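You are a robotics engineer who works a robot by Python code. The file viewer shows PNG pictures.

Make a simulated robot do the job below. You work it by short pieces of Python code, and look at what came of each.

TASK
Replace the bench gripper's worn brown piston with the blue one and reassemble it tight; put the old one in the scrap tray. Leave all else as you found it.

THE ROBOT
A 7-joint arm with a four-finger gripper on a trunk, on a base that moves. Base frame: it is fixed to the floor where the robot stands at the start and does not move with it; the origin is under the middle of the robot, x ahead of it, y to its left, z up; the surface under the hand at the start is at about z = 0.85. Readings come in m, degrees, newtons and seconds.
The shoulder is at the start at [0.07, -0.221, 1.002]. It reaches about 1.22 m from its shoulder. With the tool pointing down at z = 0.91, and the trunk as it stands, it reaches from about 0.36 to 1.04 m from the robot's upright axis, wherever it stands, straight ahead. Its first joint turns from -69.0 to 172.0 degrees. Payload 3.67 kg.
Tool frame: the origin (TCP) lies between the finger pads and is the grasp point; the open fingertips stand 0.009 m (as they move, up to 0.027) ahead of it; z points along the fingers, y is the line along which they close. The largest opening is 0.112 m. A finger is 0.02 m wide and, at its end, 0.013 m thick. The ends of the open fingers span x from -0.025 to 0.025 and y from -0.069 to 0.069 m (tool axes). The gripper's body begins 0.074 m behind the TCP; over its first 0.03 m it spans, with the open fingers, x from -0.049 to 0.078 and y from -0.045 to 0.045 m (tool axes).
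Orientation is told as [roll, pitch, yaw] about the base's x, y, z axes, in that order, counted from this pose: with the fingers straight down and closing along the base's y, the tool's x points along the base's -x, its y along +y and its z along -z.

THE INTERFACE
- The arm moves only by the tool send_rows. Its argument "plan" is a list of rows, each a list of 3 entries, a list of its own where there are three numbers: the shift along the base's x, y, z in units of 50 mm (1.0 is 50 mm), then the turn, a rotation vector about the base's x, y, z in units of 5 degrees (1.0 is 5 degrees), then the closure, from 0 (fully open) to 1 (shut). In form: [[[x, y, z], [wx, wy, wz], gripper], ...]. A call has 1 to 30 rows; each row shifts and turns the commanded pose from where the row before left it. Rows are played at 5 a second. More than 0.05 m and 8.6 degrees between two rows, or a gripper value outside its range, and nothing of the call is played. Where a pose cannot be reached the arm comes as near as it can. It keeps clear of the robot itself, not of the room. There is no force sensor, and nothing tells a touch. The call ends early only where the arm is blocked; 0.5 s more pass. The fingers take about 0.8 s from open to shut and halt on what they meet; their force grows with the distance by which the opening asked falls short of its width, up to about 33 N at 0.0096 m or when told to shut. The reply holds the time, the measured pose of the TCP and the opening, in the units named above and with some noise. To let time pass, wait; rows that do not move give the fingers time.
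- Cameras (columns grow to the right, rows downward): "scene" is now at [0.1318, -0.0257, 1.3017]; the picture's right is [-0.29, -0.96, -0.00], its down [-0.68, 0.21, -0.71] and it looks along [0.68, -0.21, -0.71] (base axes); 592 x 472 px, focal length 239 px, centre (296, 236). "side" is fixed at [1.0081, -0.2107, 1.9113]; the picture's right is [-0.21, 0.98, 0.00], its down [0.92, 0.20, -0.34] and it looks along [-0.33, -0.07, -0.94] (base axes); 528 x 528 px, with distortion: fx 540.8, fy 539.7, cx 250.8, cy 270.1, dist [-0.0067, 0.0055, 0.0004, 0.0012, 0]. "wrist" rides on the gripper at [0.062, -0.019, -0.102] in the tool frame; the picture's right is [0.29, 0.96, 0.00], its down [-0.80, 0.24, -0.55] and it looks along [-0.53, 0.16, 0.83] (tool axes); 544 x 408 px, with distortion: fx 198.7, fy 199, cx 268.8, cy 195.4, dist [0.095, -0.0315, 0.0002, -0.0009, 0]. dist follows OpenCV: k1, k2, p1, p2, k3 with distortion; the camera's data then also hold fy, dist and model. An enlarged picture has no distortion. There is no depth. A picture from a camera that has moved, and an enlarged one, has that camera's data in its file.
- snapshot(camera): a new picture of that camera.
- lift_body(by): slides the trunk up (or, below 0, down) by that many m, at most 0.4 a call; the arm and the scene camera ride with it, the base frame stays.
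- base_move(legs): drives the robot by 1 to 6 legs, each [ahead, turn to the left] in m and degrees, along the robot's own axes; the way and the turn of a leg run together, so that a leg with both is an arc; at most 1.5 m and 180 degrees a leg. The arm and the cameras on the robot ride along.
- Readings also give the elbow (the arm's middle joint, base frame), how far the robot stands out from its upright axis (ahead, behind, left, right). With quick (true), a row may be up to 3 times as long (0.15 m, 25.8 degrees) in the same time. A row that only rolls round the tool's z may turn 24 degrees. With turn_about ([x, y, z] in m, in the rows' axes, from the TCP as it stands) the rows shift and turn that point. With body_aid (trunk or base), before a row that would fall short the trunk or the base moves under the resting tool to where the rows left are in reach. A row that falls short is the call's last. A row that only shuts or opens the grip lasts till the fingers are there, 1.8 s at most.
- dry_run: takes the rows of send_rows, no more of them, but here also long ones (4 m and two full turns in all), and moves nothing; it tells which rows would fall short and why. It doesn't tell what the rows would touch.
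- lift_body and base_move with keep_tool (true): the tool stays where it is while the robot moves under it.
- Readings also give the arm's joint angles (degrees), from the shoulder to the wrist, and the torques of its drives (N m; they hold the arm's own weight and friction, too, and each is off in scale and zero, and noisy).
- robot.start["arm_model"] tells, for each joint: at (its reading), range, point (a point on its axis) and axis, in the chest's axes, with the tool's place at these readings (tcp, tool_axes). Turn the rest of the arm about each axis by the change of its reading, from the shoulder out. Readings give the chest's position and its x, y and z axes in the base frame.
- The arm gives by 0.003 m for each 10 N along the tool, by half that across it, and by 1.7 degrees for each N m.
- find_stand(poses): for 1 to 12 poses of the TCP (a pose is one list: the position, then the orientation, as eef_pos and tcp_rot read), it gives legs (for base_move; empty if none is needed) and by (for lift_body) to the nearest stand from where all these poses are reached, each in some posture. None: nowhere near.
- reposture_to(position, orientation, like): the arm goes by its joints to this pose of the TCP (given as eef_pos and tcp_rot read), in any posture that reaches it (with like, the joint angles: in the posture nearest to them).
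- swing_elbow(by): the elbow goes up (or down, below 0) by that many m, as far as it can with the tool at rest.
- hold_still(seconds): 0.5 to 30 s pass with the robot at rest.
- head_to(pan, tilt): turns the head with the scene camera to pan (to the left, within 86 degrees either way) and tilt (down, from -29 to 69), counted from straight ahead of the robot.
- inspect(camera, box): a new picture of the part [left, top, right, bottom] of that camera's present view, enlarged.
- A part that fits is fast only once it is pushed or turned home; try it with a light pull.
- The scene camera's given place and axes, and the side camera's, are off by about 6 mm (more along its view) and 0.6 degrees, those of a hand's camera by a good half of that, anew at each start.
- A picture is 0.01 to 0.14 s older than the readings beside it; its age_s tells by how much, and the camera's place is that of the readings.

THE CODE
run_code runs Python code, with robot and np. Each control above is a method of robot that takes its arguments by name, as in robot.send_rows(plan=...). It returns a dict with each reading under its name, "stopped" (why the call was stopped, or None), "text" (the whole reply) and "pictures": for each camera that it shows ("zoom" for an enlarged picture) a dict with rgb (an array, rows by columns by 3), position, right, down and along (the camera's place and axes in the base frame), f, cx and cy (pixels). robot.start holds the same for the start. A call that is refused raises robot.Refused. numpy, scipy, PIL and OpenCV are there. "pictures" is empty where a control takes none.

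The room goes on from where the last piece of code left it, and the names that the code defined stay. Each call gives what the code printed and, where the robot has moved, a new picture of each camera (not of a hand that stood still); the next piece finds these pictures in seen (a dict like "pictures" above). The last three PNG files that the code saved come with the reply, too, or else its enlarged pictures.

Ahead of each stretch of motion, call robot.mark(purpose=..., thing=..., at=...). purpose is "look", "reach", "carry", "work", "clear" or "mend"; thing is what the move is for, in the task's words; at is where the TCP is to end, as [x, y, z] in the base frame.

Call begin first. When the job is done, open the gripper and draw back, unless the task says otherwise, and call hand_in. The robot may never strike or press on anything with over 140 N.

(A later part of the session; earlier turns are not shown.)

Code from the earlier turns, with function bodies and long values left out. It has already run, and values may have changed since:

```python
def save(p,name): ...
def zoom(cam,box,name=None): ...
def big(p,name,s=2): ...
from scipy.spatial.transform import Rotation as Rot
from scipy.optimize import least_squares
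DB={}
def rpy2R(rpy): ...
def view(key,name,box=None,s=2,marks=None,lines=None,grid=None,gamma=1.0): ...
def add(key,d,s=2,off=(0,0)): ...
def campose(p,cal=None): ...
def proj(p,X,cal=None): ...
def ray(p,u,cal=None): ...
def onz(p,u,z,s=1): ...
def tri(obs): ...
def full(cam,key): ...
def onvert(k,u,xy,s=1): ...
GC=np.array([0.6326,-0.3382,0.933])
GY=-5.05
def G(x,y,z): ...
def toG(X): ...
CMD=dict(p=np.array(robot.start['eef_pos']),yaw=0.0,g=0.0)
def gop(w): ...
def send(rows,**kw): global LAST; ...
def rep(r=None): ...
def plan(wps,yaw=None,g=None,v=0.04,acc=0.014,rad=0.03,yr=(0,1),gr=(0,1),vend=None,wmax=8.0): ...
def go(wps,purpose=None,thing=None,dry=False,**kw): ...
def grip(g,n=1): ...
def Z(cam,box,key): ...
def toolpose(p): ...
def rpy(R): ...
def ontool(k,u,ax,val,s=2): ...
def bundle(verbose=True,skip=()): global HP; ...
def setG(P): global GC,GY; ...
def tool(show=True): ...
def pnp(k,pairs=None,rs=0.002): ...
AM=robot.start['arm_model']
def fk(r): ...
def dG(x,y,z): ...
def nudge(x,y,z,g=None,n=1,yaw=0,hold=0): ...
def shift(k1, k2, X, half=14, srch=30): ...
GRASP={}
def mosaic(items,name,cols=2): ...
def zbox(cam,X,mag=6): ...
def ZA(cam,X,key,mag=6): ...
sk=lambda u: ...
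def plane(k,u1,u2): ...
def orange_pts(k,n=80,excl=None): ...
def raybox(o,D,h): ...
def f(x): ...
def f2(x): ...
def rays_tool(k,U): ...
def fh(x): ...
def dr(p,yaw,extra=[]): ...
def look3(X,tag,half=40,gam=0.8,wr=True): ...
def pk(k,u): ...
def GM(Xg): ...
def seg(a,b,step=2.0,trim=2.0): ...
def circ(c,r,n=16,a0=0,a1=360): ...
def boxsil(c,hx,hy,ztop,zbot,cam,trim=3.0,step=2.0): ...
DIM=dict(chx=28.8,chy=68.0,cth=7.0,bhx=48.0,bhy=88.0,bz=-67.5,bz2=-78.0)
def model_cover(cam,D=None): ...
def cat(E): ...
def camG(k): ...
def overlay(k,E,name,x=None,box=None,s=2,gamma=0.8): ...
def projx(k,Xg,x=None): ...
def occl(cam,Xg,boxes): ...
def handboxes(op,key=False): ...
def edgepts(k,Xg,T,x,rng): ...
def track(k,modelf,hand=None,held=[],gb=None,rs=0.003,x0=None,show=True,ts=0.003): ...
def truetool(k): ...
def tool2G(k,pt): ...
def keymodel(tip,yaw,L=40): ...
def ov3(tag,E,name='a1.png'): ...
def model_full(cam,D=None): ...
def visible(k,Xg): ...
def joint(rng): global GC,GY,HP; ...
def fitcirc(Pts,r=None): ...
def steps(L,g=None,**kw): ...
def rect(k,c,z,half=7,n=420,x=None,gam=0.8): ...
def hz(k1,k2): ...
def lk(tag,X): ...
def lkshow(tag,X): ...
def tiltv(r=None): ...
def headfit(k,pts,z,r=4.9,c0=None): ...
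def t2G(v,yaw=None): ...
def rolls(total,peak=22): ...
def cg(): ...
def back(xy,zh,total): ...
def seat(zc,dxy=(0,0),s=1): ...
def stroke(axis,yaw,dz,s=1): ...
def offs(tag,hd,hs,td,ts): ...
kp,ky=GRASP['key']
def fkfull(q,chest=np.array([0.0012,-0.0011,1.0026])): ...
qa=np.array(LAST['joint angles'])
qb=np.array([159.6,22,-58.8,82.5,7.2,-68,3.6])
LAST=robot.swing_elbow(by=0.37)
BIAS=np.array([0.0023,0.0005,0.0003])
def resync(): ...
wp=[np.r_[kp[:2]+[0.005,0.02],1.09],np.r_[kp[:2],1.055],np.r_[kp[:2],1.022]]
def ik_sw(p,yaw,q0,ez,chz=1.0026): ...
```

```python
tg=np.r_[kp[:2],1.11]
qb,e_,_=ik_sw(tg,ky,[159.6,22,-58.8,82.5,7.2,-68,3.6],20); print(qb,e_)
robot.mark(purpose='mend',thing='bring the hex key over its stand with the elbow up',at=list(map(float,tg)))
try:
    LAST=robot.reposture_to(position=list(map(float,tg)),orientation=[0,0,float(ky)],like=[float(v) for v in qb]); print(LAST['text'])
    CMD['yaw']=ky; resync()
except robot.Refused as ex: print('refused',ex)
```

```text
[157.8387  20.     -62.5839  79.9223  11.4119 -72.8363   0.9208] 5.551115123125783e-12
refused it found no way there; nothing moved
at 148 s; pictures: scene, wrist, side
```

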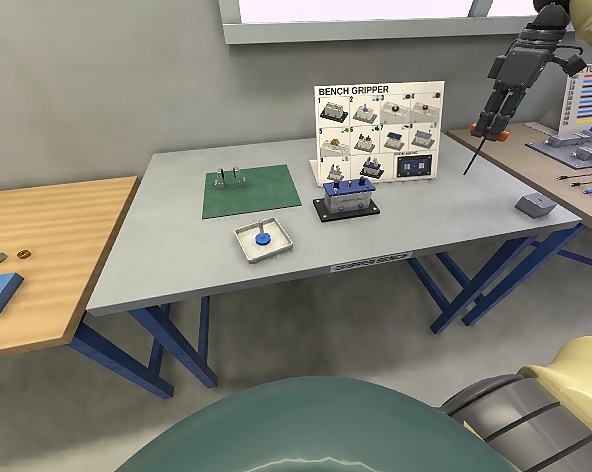

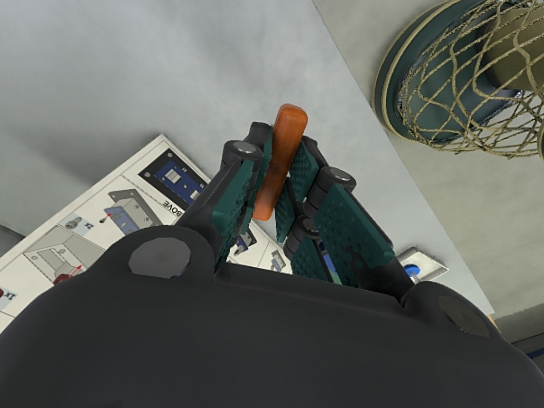

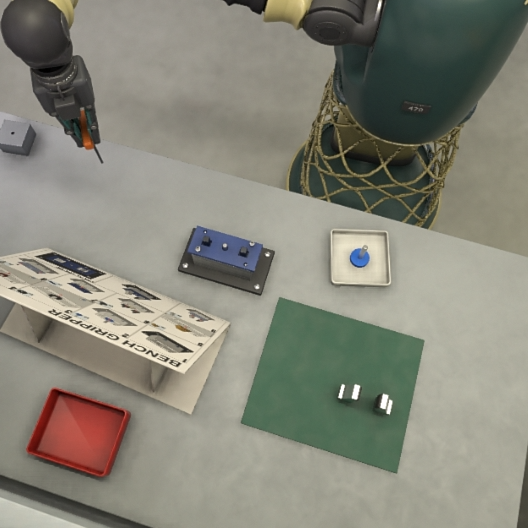

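```python
for p_ in [(0.62,-0.6,1.04),(0.64,-0.6,1.04),(0.66,-0.6,1.04),(0.66,-0.65,1.04),(0.64,-0.55,1.04),(0.62,-0.5,1.04),(0.6,-0.75,1.04),(0.64,-0.75,1.04),(0.62,-0.85,1.04)]:
    q=np.array(LAST['joint angles']); out=[]
    for q2 in [70,60,50,40,30,20,10]:
        q,e,el=ik_sw(np.array(p_),0,q,q2); out.append((q2,round(q[0]),round(q[5])) if e<0.1 else None)
    print(p_,out)
```

```text
(0.62, -0.6, 1.04) [(70, 163, -98), (60, 172, -88), (50, 174, -79), (40, 173, -71), (30, 170, -65), (20, 166, -61), (10, 159, -60)]
(0.64, -0.6, 1.04) [(70, 156, -99), (60, 168, -88), (50, 170, -79), (40, 170, -72), (30, 167, -66), (20, 163, -62), (10, 158, -61)]
(0.66, -0.6, 1.04) [(70, 148, -101), (60, 163, -89), (50, 167, -80), (40, 167, -72), (30, 165, -66), (20, 161, -63), (10, 156, -62)]
(0.66, -0.65, 1.04) [(70, 151, -100), (60, 164, -89), (50, 167, -80), (40, 166, -73), (30, 163, -67), (20, 158, -64), (10, 151, -65)]
(0.64, -0.55, 1.04) [(70, 150, -100), (60, 165, -88), (50, 170, -79), (40, 170, -71), (30, 169, -65), (20, 166, -61), (10, 161, -60)]
(0.62, -0.5, 1.04) [(70, 150, -100), (60, 166, -88), (50, 171, -79), (40, 172, -71), (30, 171, -64), (20, 169, -60), (10, 165, -58)]
(0.6, -0.75, 1.04) [(70, 174, -98), (60, 176, -88), (50, 174, -79), (40, 170, -72), (30, 164, -67), (20, 156, -65), (10, 144, -69)]
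(0.64, -0.75, 1.04) [(70, 160, -99), (60, 167, -89), (50, 167, -80), (40, 164, -73), (30, 159, -68), (20, 152, -67), (10, 140, -72)]
(0.62, -0.85, 1.04) [None, None, None, None, None, None, None]
at 148 s; pictures: none, as the robot has not moved
```

```python
def okrows(rows):
    t=robot.dry_run(plan=rows[:30])['text']
    if 'every row' not in t: print('DRY:',t)
    return 'every row' in t
def go(wps,purpose=None,thing=None,dry=False,quick=False,**kw):
    rows=plan(wps,**kw)
    if dry: print(len(rows),robot.dry_run(plan=rows[:30])['text']); return
    if len(rows)>6 and not okrows(rows): raise RuntimeError('not in reach')
    if purpose: robot.mark(purpose=purpose,thing=thing,at=[float(v) for v in wps[-1]])
    for i in range(0,len(rows),30):
        r=send(rows[i:i+30],**({'quick':True} if quick else {}))
        if r['stopped'] or 'out of reach' in r['text']: print(r['text']); raise RuntimeError('stopped')
    rep(r); return r
go([np.array([0.665,-0.655,1.05])],'mend','free the elbow to reach the key stand',yaw=-10)
LAST=robot.swing_elbow(by=0.33); print(LAST['text']); tool()
```

```text
t 150.1 stop None | cmdG [  56.7 -314.1  120.2] yaw -10.0 | measG [  58.3 -313.1  121.1] [0.1, -0.5, -10.0] open 0.0159
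   q [149.8, 69.3, 42.3, 85.8, -72.7, -100.8, 19.9] tau [25.78, -35.7, 16.8, -4.42, -0.12, 0.04, -0.03] chest z 1.005
t: 153.3
eef_pos: [0.667, -0.6537, 1.0506]
tcp_rot: [-0.3, 0.2, -9.9]
opening: 0.0159
joint angles: [156.2, 17.4, -31.2, 85.5, -1.9, -65.5, -24.5]
joint torques: [31.11, -22.36, -0.8, -15.32, -0.16, -0.02, -0.02]
elbow: [0.2965, -0.396, 1.44]
out of reach, approached as far as the arm can: row 1
trunk travel left (down, up): [-0.45, 0.39]
robot x, y, heading: [0.0017, -0.0013, 0.2]
stands out: [0.733, 0.28, 0.3, 0.716]
chest position: [0.0006, 0.0002, 1.0034]
chest axes: [[1.0, -0.0002, -0.0004], [0.0002, 1.0, 0.0001], [0.0004, -0.0001, 1.0]]
head pan, tilt: [-17.1, 45.0]
   tool G [  59.65 -311.93  120.55] rpy [ -0.19   0.16 -10.05]  minus cmd [2.99 2.18 0.36]
at 153 s; pictures: scene, wrist, side
```

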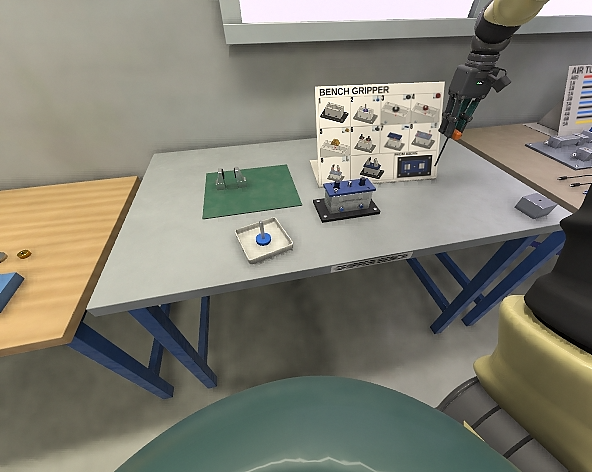

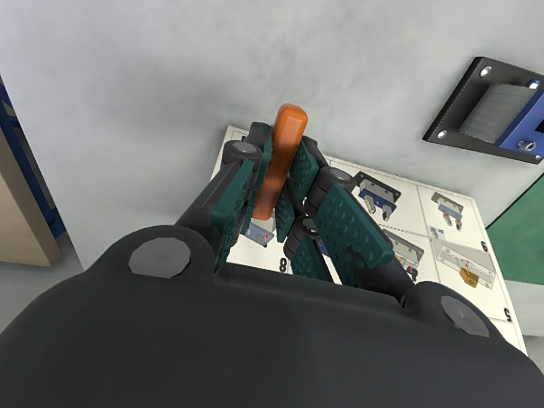

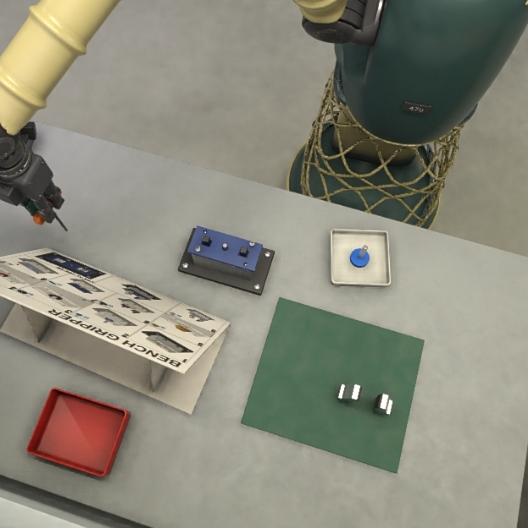

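```python
go([np.r_[kp[:2]+[0.01,0.01],1.05],np.r_[kp[:2],1.021]],'carry','hex key back to its stand',yaw=ky,rad=0.02,yr=(0,0.85)); tool()
holeX=tri([('dk4',np.array((334,373))/8+(35,300)),('sk4',np.array((137,396))/8+(265,340))]); print(holeX)
lk('a',holeX+[0,0,0.003])
```

```text
t 156.6 stop None | cmdG [-134.8 -537.2   91.2] yaw -68.2 | measG [-133.6 -534.6   92.7] [0.2, 0.0, -68.1] open 0.0159
   q [158.7, 23.7, -58.0, 86.0, 7.1, -63.2, 4.1] tau [22.1, -34.42, -2.65, -14.95, 0.0, 0.04, -0.02] chest z 1.0031
   tool G [-134.02 -534.71   93.4 ] rpy [  0.    -0.01 -68.07]  minus cmd [0.78 2.46 2.22]
[ 0.4547 -0.8576  0.8903]
at 157 s; pictures: scene, wrist, side, a1.png
```

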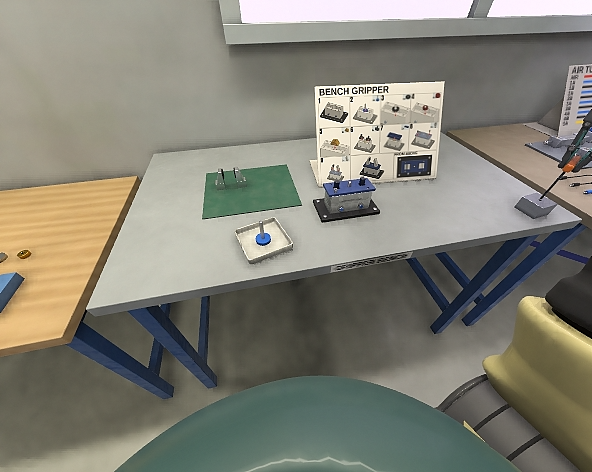

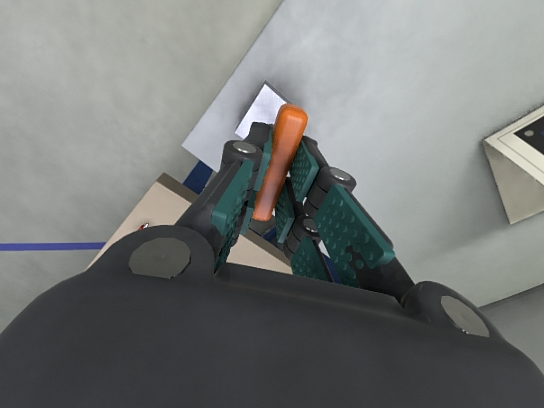

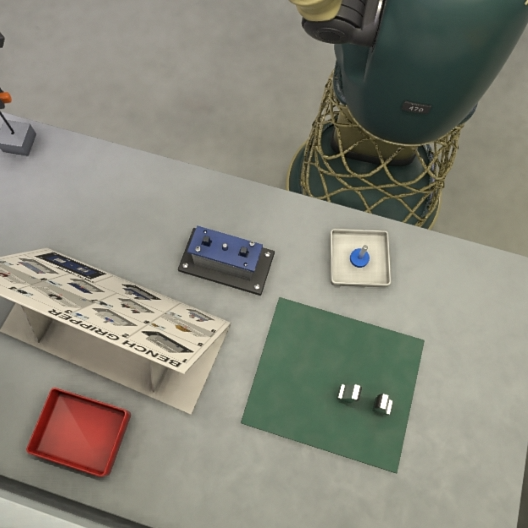

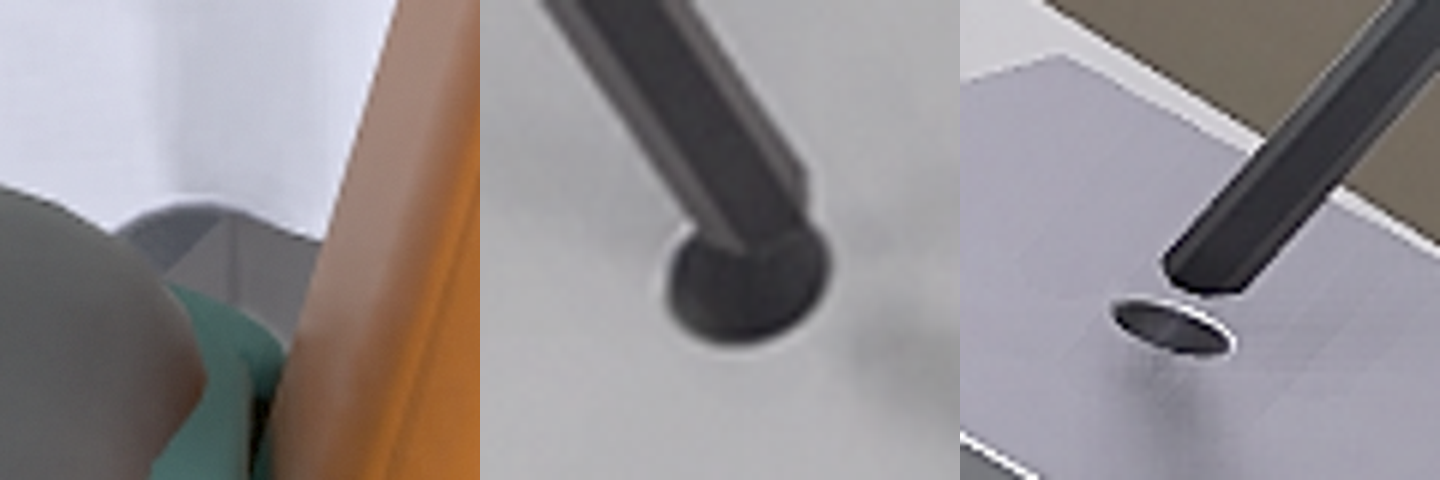

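```python
mv=offs('a',(748,279),(1172,328),(751,199),(1213,274))
steps([(mv[0]/2,mv[1]/2,0,0),(mv[0]/2,mv[1]/2,-1,0),(0,0,0,0),(0,0,-3,0),(0,0,-5,0)]); f4=LAST['joint torques']
lk('b',holeX+[0,0,0.003])
```

```text
head [-134.6325 -534.5365  -39.4618] tip [-135.5018 -532.0075  -33.1827] move [ 0.8693 -2.529  -6.279 ]
t 158.1 stop None | cmdG [-133.9 -539.7   82.2] yaw -68.2 | measG [-132.7 -537.1   83.2] [0.1, -0.1, -68.1] open 0.0159
   q [158.3, 24.2, -57.8, 86.0, 7.1, -62.6, 4.1] tau [22.28, -33.7, -3.17, -14.87, -0.08, -0.1, -0.06] chest z 1.0031
at 158 s; pictures: scene, wrist, side, a1.png
```

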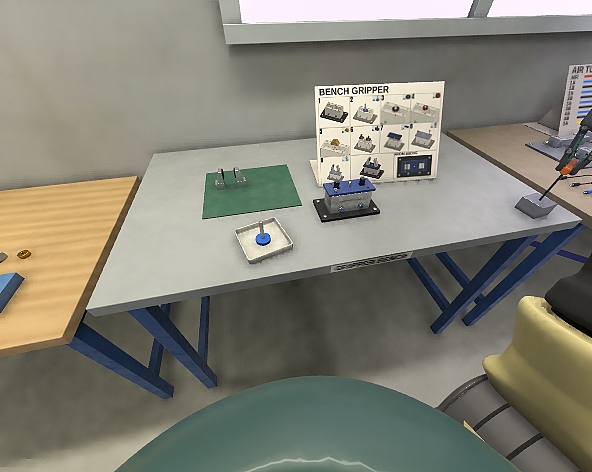

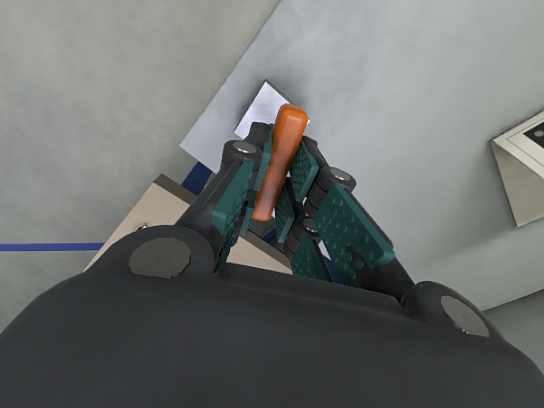

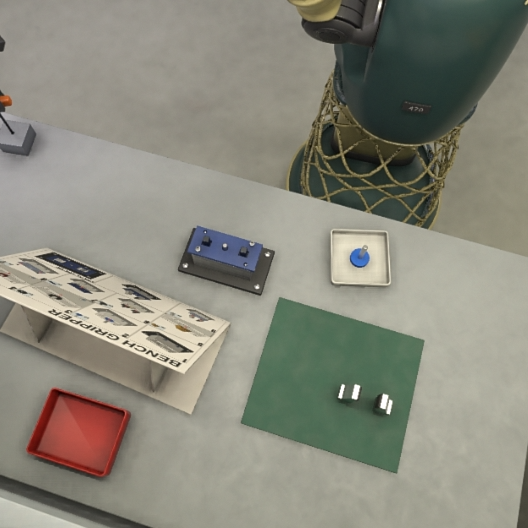

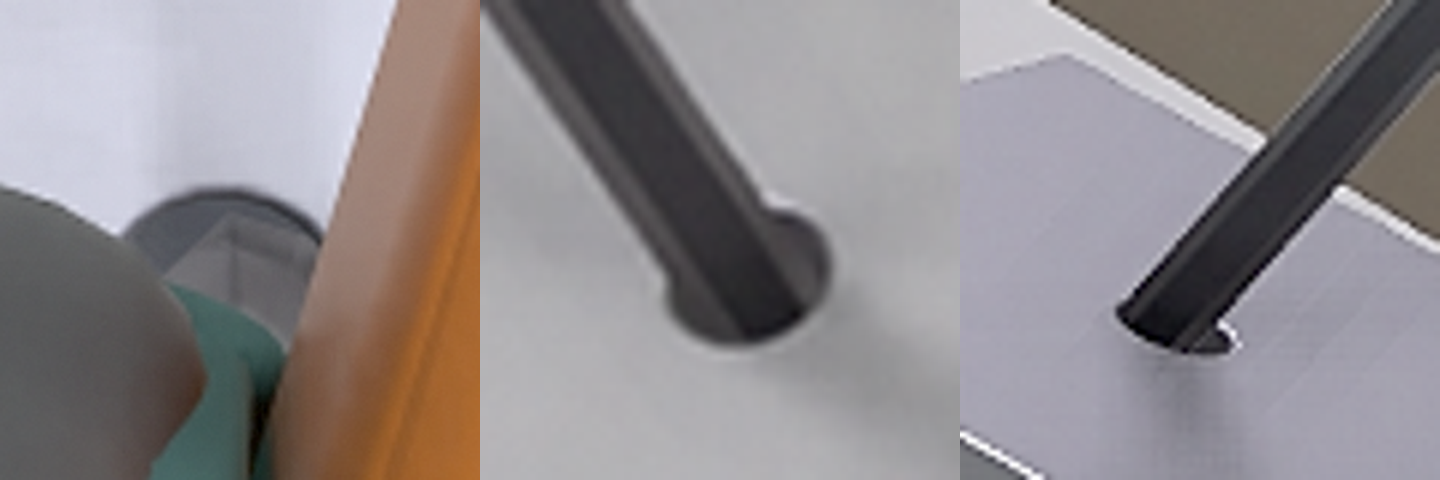

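```python
c=cg(); go([G(c[0]-0.3,c[1],51.0)],v=0.012,acc=0.005)
GRASP['key2']=(CMD['p'].copy(),CMD['yaw'])
robot.mark(purpose='clear',thing='hex key',at=list(map(float,CMD['p']+[0,0,0.05])))
grip(gop(40))
Z("wrist",[190,30,390,260],'wk6'); ZA('scene',holeX+[0,0,0.04],'t'); view('t','a2.png',s=1.2)
YW=-90+GY
go([CMD['p']+[0,0,0.065],G(-20,-150,105),G(0,0,75),G(0,0,19)],'reach','cover of the bench gripper',yaw=YW,g=gop(76),yr=(0.15,0.8),gr=(0.15,0.7),rad=0.035); tool()
Z('wrist',[170,0,390,230],'wc1'); track('wc1',model_cover,handboxes(76)); overlay('wc1',model_cover(camG('wc1')),'a1.png',x=DB['wc1']['x'])
ZA('scene',G(0,0,0),'sc1'); view('sc1','a3.png',gamma=0.8)
```

```text
t 159.4 stop None | cmdG [-134.2 -539.7   51. ] yaw -68.2 | measG [-132.5 -537.    51.1] [-0.1, -0.2, -68.1] open 0.0159
   q [157.3, 25.2, -57.2, 87.8, 7.3, -59.3, 4.0] tau [22.24, -34.75, -2.57, -14.32, 0.09, -0.39, 0.0] chest z 1.0032
t 160.0 stop None | cmdG [-134.2 -539.7   51. ] yaw -68.2 | measG [-133.3 -535.6   52.2] [-0.1, -0.2, -68.1] open 0.0401
   q [157.3, 25.2, -57.2, 87.9, 7.3, -59.3, 4.0] tau [22.58, -33.37, -2.78, -14.79, -0.05, -0.11, -0.03] chest z 1.0032
t 164.5 stop None | cmdG [ 0.  0. 19.] yaw -95.1 | measG [ 0.5  4.5 18.3] [-0.1, 0.0, -95.1] open 0.0759
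   q [155.2, -13.6, -24.3, 114.7, 28.4, -50.6, 58.5] tau [31.16, 1.96, -7.43, -11.71, 0.0, 0.03, -0.04] chest z 1.003
   tool G [-1.    2.89 18.24] rpy [ -0.16  -0.   -95.28]  minus cmd [-1.    2.89 -0.76]
wc1 tool G [-1.16  2.53 16.52] rpy [ -0.23  -0.11 -95.17] -cmd [-1.16  2.53 -2.48] n 216 / 218 med res 0.2
at 164 s; pictures: scene, wrist, side, a2.png, a1.png, a3.png
```

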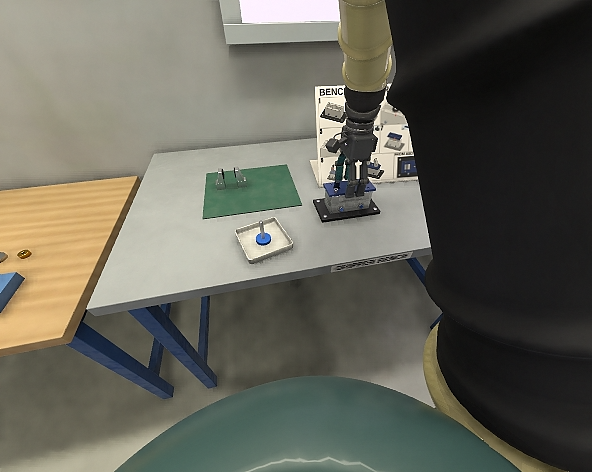

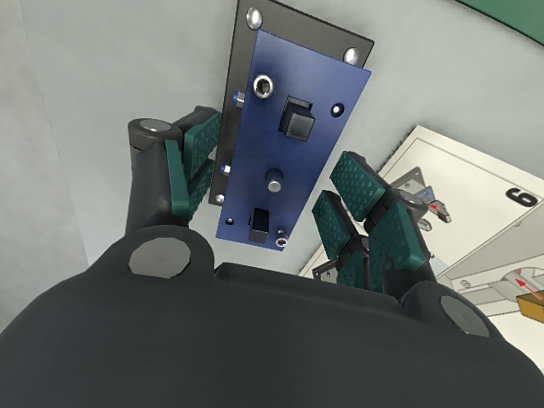

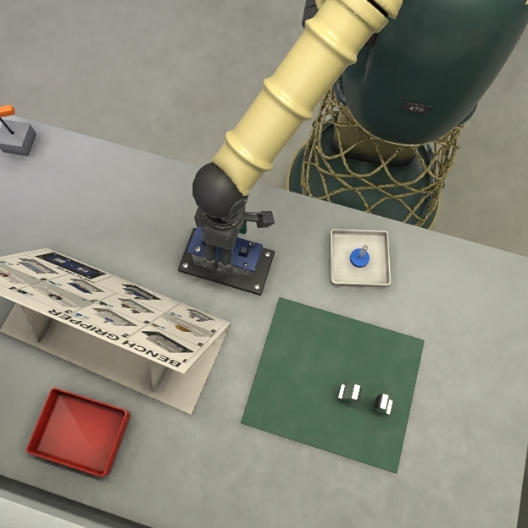

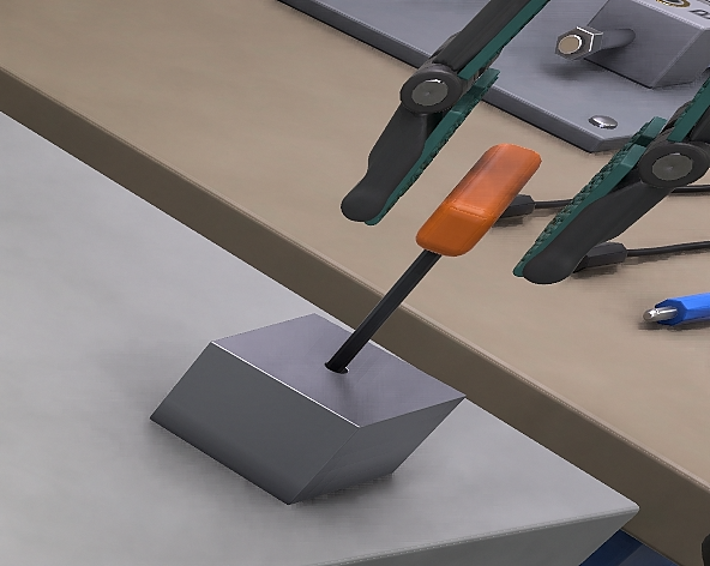

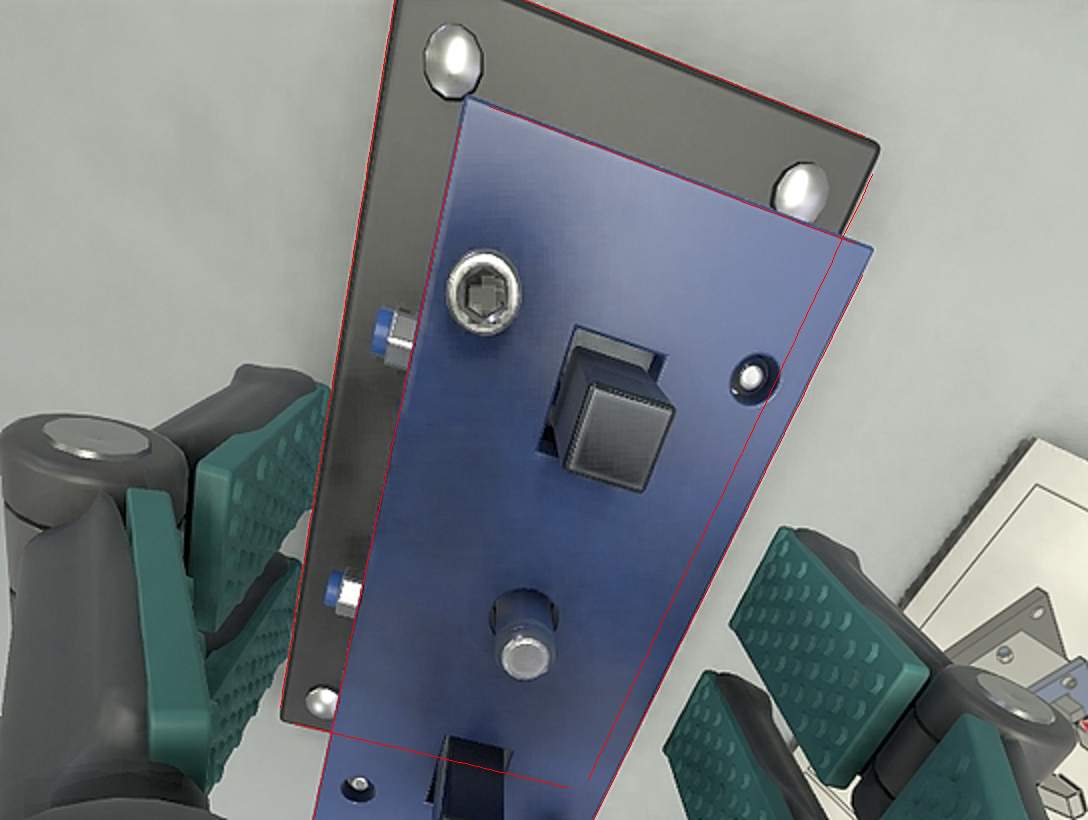

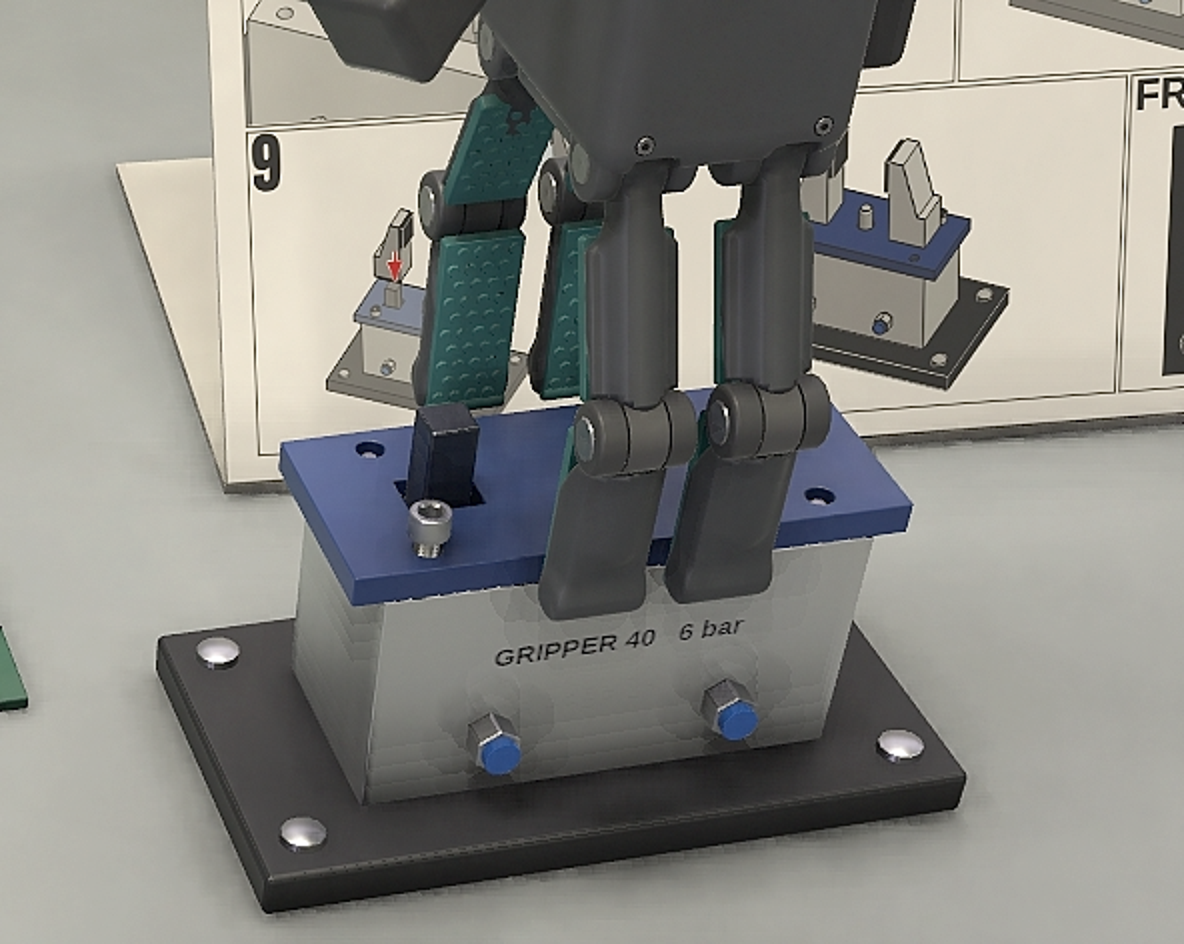

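```python
def model_base(cam,D=None):
    D=D or DIM; return boxsil((0,0),D['bhx'],D['bhy'],D['bz']-0.4,D['bz2']+0.5,cam,trim=5)
def trk_fixed(k,mf=model_cover,gb=None): return track(k,mf,rs=1e-5,ts=0.0004,gb=gb)
trk_fixed('sc1')
def rayx(k,u):
    o,d=ray(k,u); x=DB[k].get('x')
    if x is None: return o,d
    c=toolpose(k)[0] if DB[k]['cam']=='wrist' else GC; R=Rot.from_rotvec(x[3:]); return R.apply(o-c)+c+x[:3],R.apply(d)
def trix(obs):
    A=np.zeros((3,3));b=np.zeros(3)
    for k,u in obs:
        o,d=rayx(k,u);M=np.eye(3)-np.outer(d,d);A+=M;b+=M@o
    return toG(np.linalg.solve(A,b))
def onG(k,u,ax,val,s=2):
    o,d=rayx(k,np.array(u)/s); a=toG(o); b=toG(o+d)-a; return a+b*(val-a[ax])/b[ax]
for a_,b_ in [((781,527),(428,407)),((729,624),(505,401))]:
    X=trix([('wc1',np.array(a_)/2),('sc1',np.array(b_)/2)]); print(X,onG('sc1',b_,0,-1.2+39.1))
print(ontool('wc1',(781,527),1,39.4),ontool('wc1',(729,624),1,39.4))
```

```text
sc1 [-0.36  0.17  0.17] [ 0.  0. -0.] 308 356 0.12
[35.2724 28.6147 -0.0455] [37.9    27.36   -1.8123]
[35.864   8.795  -1.5704] [37.9     7.4464 -2.8797]
[24.7733 39.4    22.3668] [ 4.819  39.4    22.6359]
at 164 s; pictures: none, as the robot has not moved
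```

```python
CMD['p']=CMD['p']+dG(0,2.5,0)
steps([(0.6,-1.25,0,0),(0.6,-1.25,0,0),(0,0,0,0)],g=gop(61)); tool()
Z('wrist',[170,0,390,230],'wc2'); track('wc2',model_cover,handboxes(61))
ZA('scene',G(0,0,0),'sc2'); trk_fixed('sc2'); ZA('side',G(0,0,0),'dc2')
mosaic([('sc2',[180,140,420,330],4,0.7)],'a1.png',cols=1); view('wc2','a2.png',gamma=0.7); view('dc2','a3.png',gamma=0.7)
```

```text
t 165.4 stop None | cmdG [ 1.2 -0.  19. ] yaw -95.1 | measG [ 3.5  1.2 18.9] [-0.1, 0.1, -95.1] open 0.0608
   q [155.0, -13.4, -24.5, 114.3, 28.3, -50.8, 58.5] tau [30.66, 1.45, -7.16, -11.51, 0.02, 0.03, -0.01] chest z 1.003
   tool G [ 1.63  1.36 19.87] rpy [ -0.1    0.07 -95.21]  minus cmd [0.43 1.36 0.87]
wc2 tool G [ 1.41 -0.39 17.65] rpy [ -0.17  -0.08 -95.19] -cmd [ 0.21 -0.39 -1.35] n 199 / 205 med res 0.18
sc2 [-0.39  0.01  0.09] [ 0.  0. -0.] 311 356 0.12
at 165 s; pictures: scene, wrist, side, a1.png, a2.png, a3.png
```

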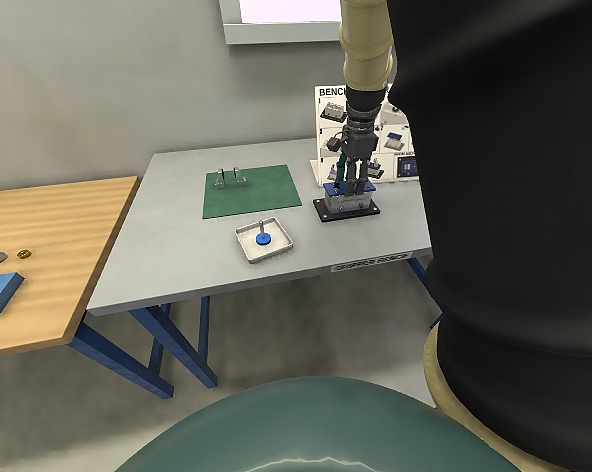

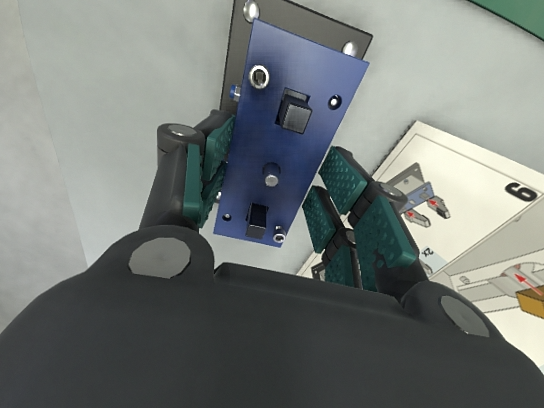

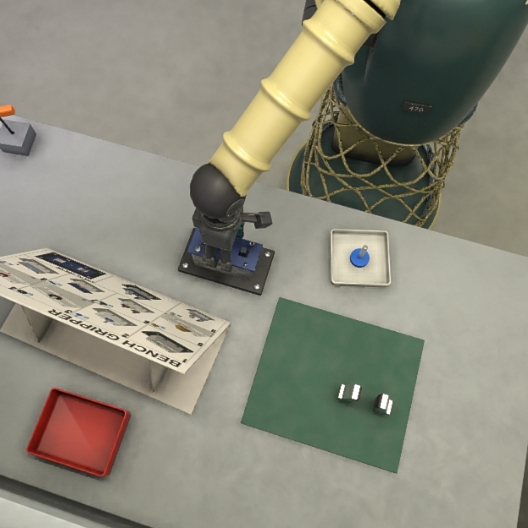

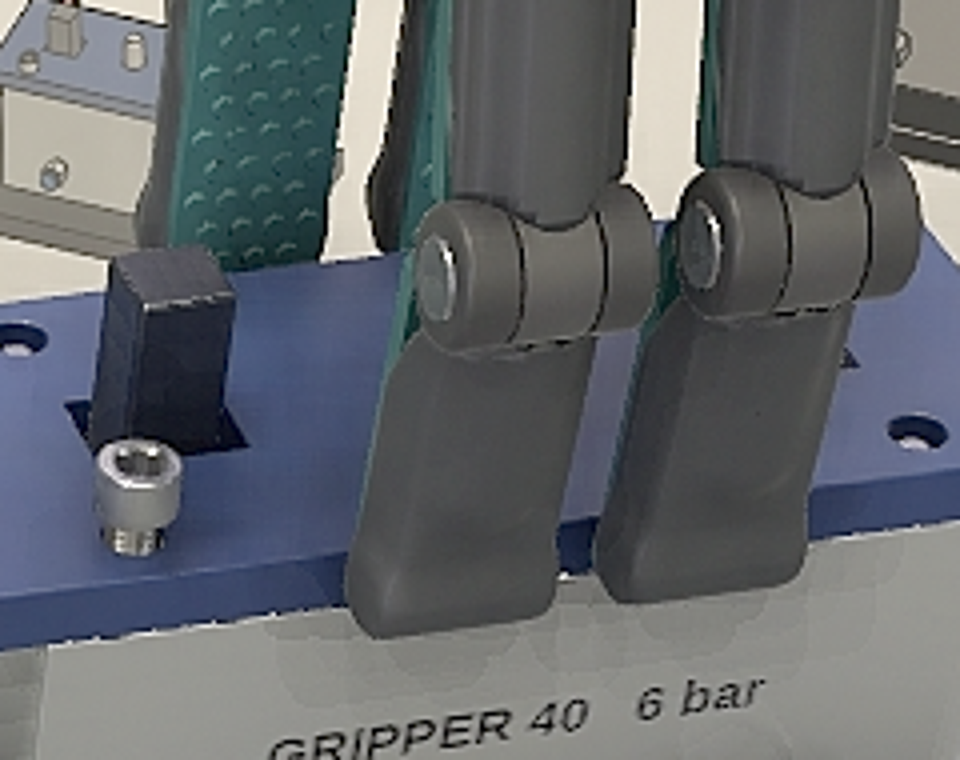

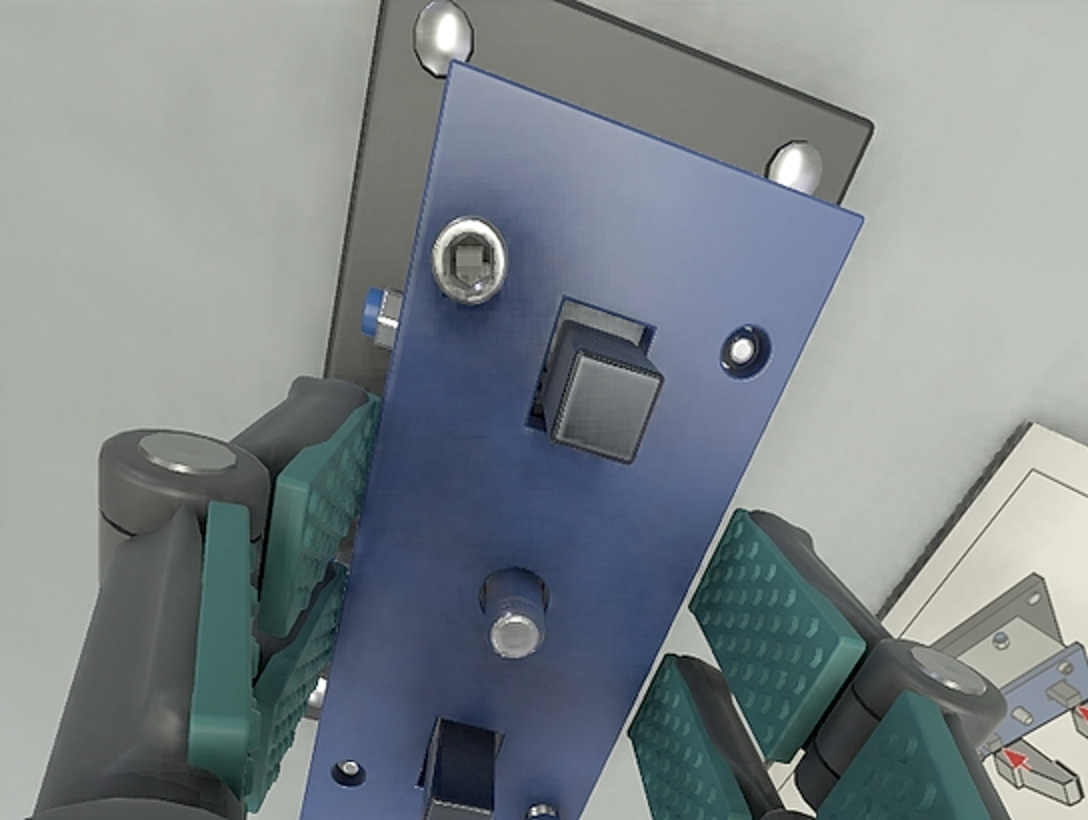

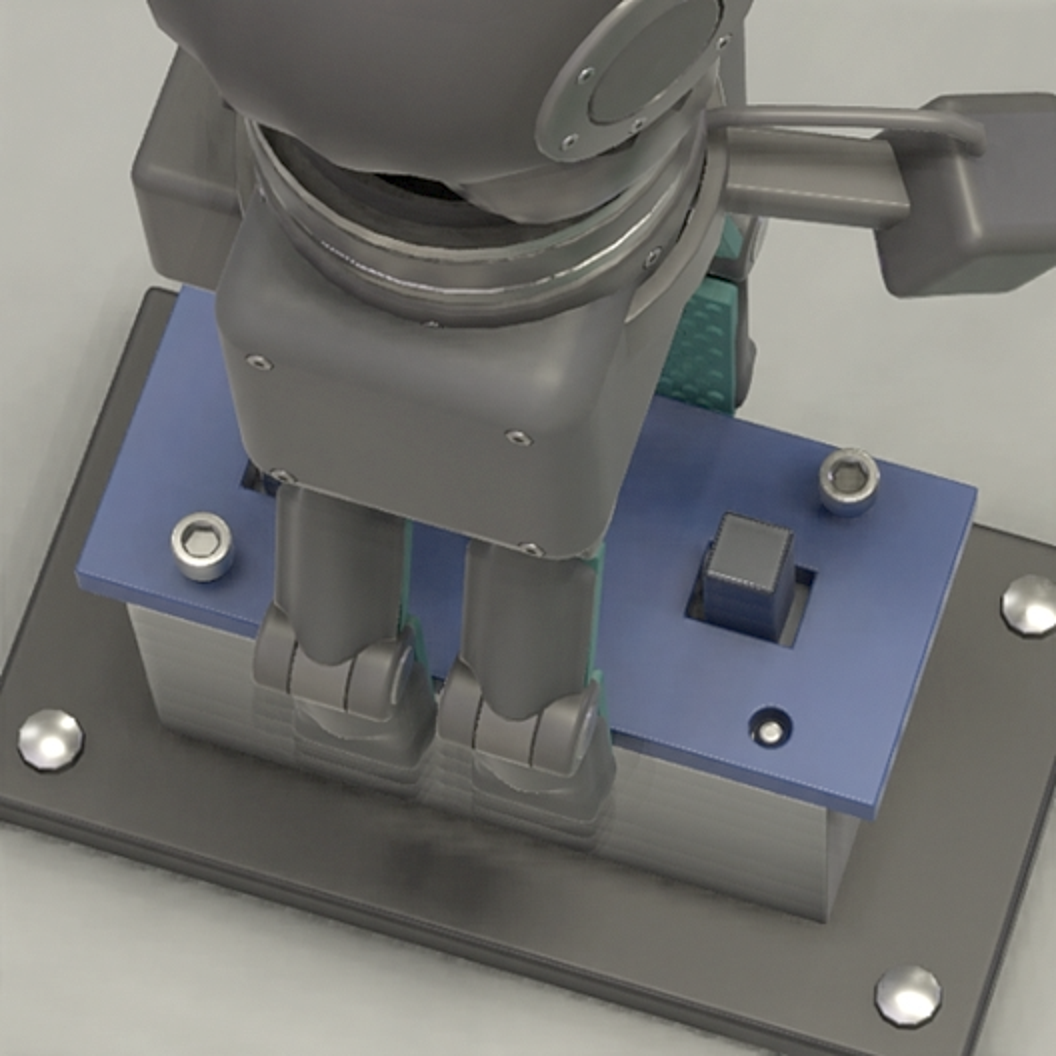

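```python
X=onG('sc2',np.array((470,629))/4+(180,140),0,-36.5,1); print(X,'tip z',X[2]+6/np.cos(np.radians(39))-6)
print(ontool('wc2',(738,509),1,31.9),ontool('wc2',(689,607),1,31.9))
# knuckle discs, from scene and hand camera
k1=trix([('wc2',np.array((187,451))/2),('sc2',np.array((435,277))/4+(180,140))]); k0=trix([('wc1',np.array((97,437))/2),('sc1',np.array((586,441))/2)]); k2=trix([('wc1',np.array((1022,698))/2),('sc1',np.array((428,203))/2)])
print(k1,k0,k2)
for k,kk in [('wc2',k1),('wc1',k0),('wc1',k2)]:
    o,R=truetool(k); print((GM(kk)-o)@R*1000)
print('sR in side',onG('dc2',(203,541),2,10),'sL',onG('dc2',(849,477),2,10))
```

```text
[-36.5     11.9451  -7.9009] tip z -6.180355637568459
[24.904  31.9    24.9616] [ 4.7761 31.9    25.4537]
[-42.5765  26.8637  43.9642] [-52.7221  29.4084  45.0619] [48.4043 30.0056 47.0117]
[ 27.1309 -44.1192 -26.2213]
[ 26.7444 -51.7217 -28.3829]
[ 27.4948  49.395  -30.7431]
sR in side [ 21.2031 -47.4534  10.    ] sL [-20.137   48.0422  10.    ]
at 165 s; pictures: none, as the robot has not moved
```

```python
steps([(-1.1,0.3,0.7,0),(0,0,0,0)])
grip(1.0); GRASP['cover']=CMD['p'].copy()
Z('wrist',[170,0,390,230],'wc3'); track('wc3',model_cover,handboxes(57))
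robot.mark(purpose='carry',thing='cover off the housing',at=list(map(float,CMD['p']+[0,0,0.012])))
steps([(0,0,1.5,0),(0,0,2.5,0),(0,0,3,0),(0,0,3,0)]); tool()
Z('wrist',[170,0,390,230],'wc4'); ZA('scene',G(0,0,0),'sc4'); view('sc4','a1.png',gamma=0.8); view('wc4','a2.png',gamma=0.8)
```

```text
t 166.0 stop None | cmdG [ 0.1  0.3 19.7] yaw -95.1 | measG [ 2.3  2.  19.1] [-0.1, 0.1, -95.1] open 0.0608
   q [155.1, -13.4, -24.5, 114.3, 28.2, -50.8, 58.5] tau [30.24, 1.16, -7.09, -12.06, -0.02, -0.09, -0.01] chest z 1.003
t 167.1 stop None | cmdG [ 0.1  0.3 19.7] yaw -95.1 | measG [ 1.8  1.7 19. ] [-0.1, 0.1, -95.1] open 0.0578
   q [155.1, -13.4, -24.5, 114.4, 28.2, -50.8, 58.4] tau [30.26, 2.88, -6.95, -11.8, 0.18, 0.01, -0.14] chest z 1.003
wc3 tool G [ 0.14 -0.4  18.45] rpy [ -0.23  -0.26 -95.22] -cmd [ 0.04 -0.7  -1.25] n 164 / 170 med res 0.17
t 168.3 stop None | cmdG [ 0.1  0.3 29.7] yaw -95.1 | measG [ 2.7  1.  29.1] [-0.2, 0.1, -95.1] open 0.0578
   q [155.7, -13.6, -24.8, 113.8, 27.8, -52.1, 58.7] tau [31.91, 1.93, -7.64, -13.09, -0.06, 0.02, -0.03] chest z 1.0028
   tool G [ 1.13  0.01 30.56] rpy [ -0.29   0.12 -95.3 ]  minus cmd [ 1.03 -0.29  0.86]
at 168 s; pictures: scene, wrist, side, a1.png, a2.png
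```

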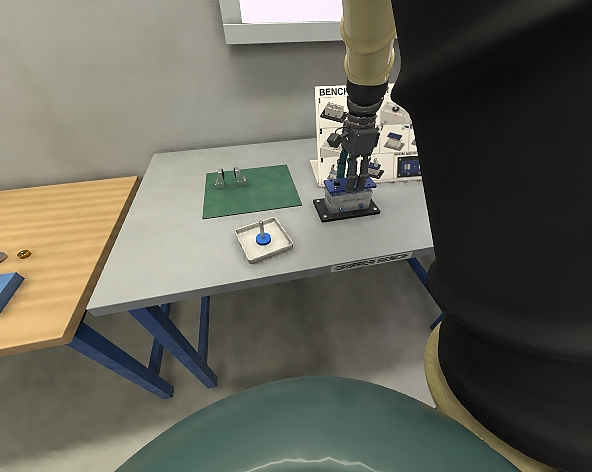

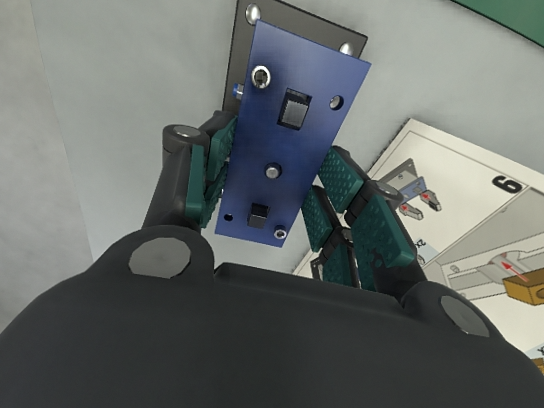

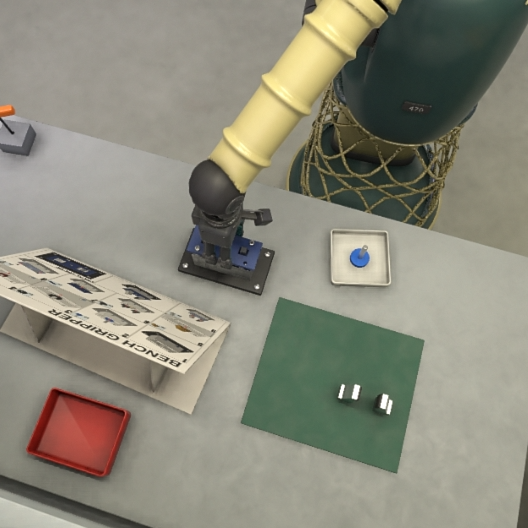

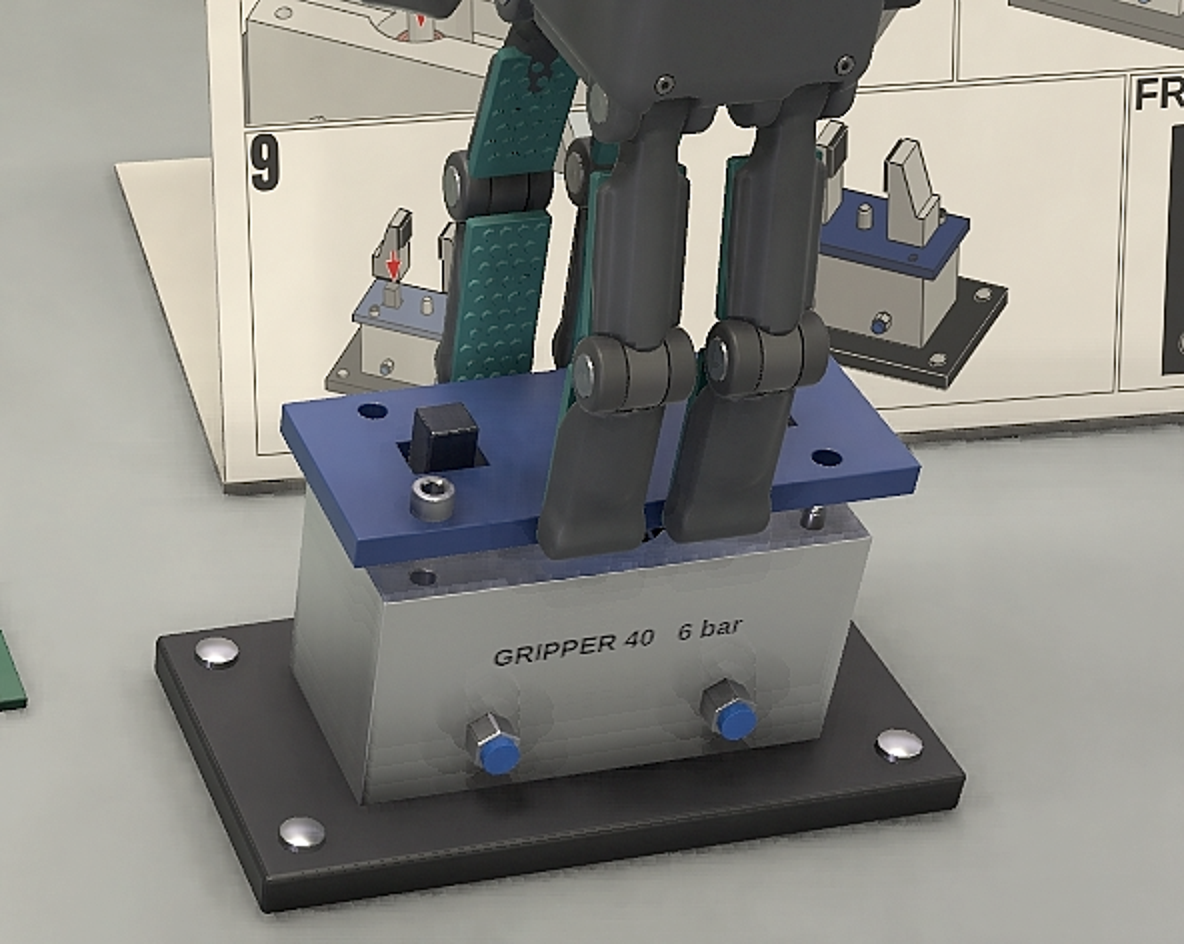

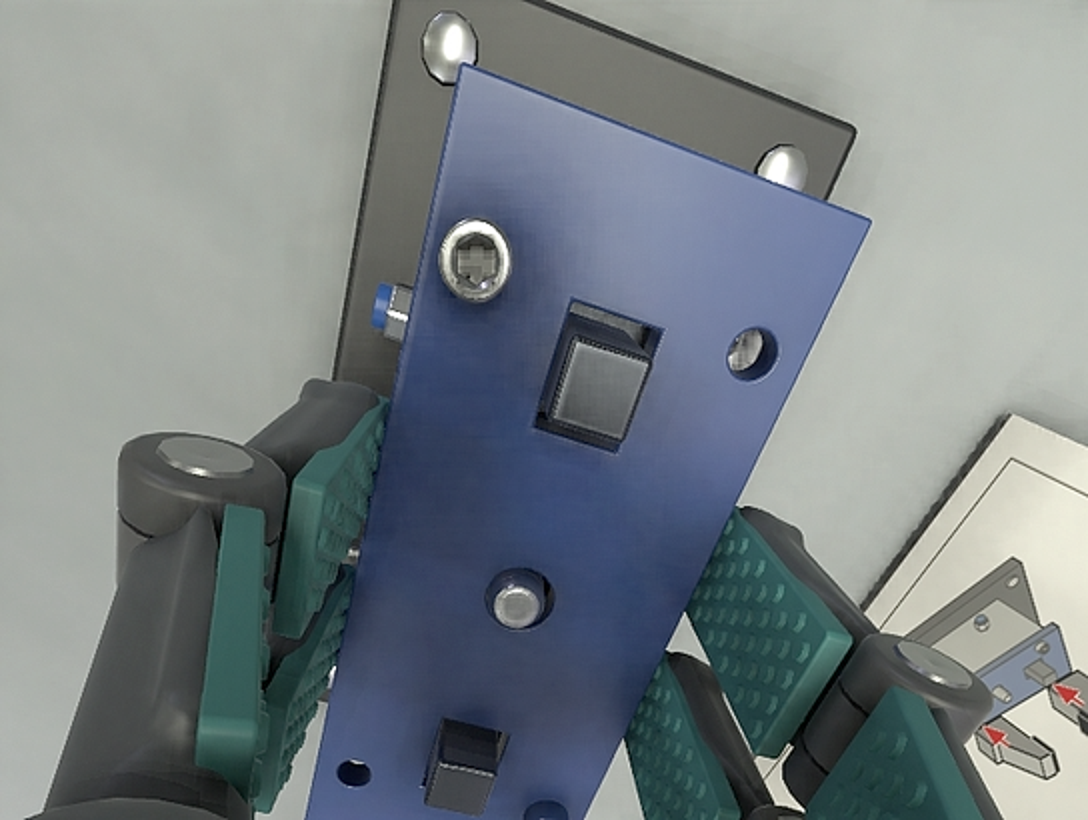

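```python
MZ=-77.5
go([G(0.1,0.3,70),G(60,150,62),G(170,195,10),G(170,195,-41)],'carry','cover with its screws to the mat',rad=0.02,acc=0.008,v=0.035); t0_=LAST['joint torques']
go([G(170,195,-50.0)],v=0.003,acc=0.002); tool()
Z('wrist',[170,0,390,230],'wc5'); ZA('scene',G(170,195,-60),'t'); view('t','a1.png',gamma=0.8,s=1.5)
Z("side",[184,212,272,300],'d4'); view('d4','a2.png',gamma=0.8)
```

```text
t 171.6 stop None | cmdG [170. 195. -41.] yaw -95.1 | measG [173.3 195.4 -41.1] [-0.1, 0.1, -95.2] open 0.0578
   q [140.4, -12.2, -6.4, 88.9, 16.9, -53.1, 87.6] tau [43.45, 6.72, -5.29, -13.67, 0.03, -0.01, -0.05] chest z 1.0026
t 172.8 stop None | cmdG [170. 195. -50.] yaw -95.1 | measG [172.4 195.4 -47.8] [-0.2, 0.2, -95.2] open 0.0578
   q [139.9, -12.2, -6.3, 89.1, 17.0, -52.5, 87.6] tau [41.66, 5.26, -5.6, -12.97, -0.32, 0.27, 0.0] chest z 1.0027
   tool G [169.81 194.13 -48.04] rpy [ -0.17   0.06 -95.11]  minus cmd [-0.19 -0.87  1.96]
at 173 s; pictures: scene, wrist, side, a1.png, a2.png
```

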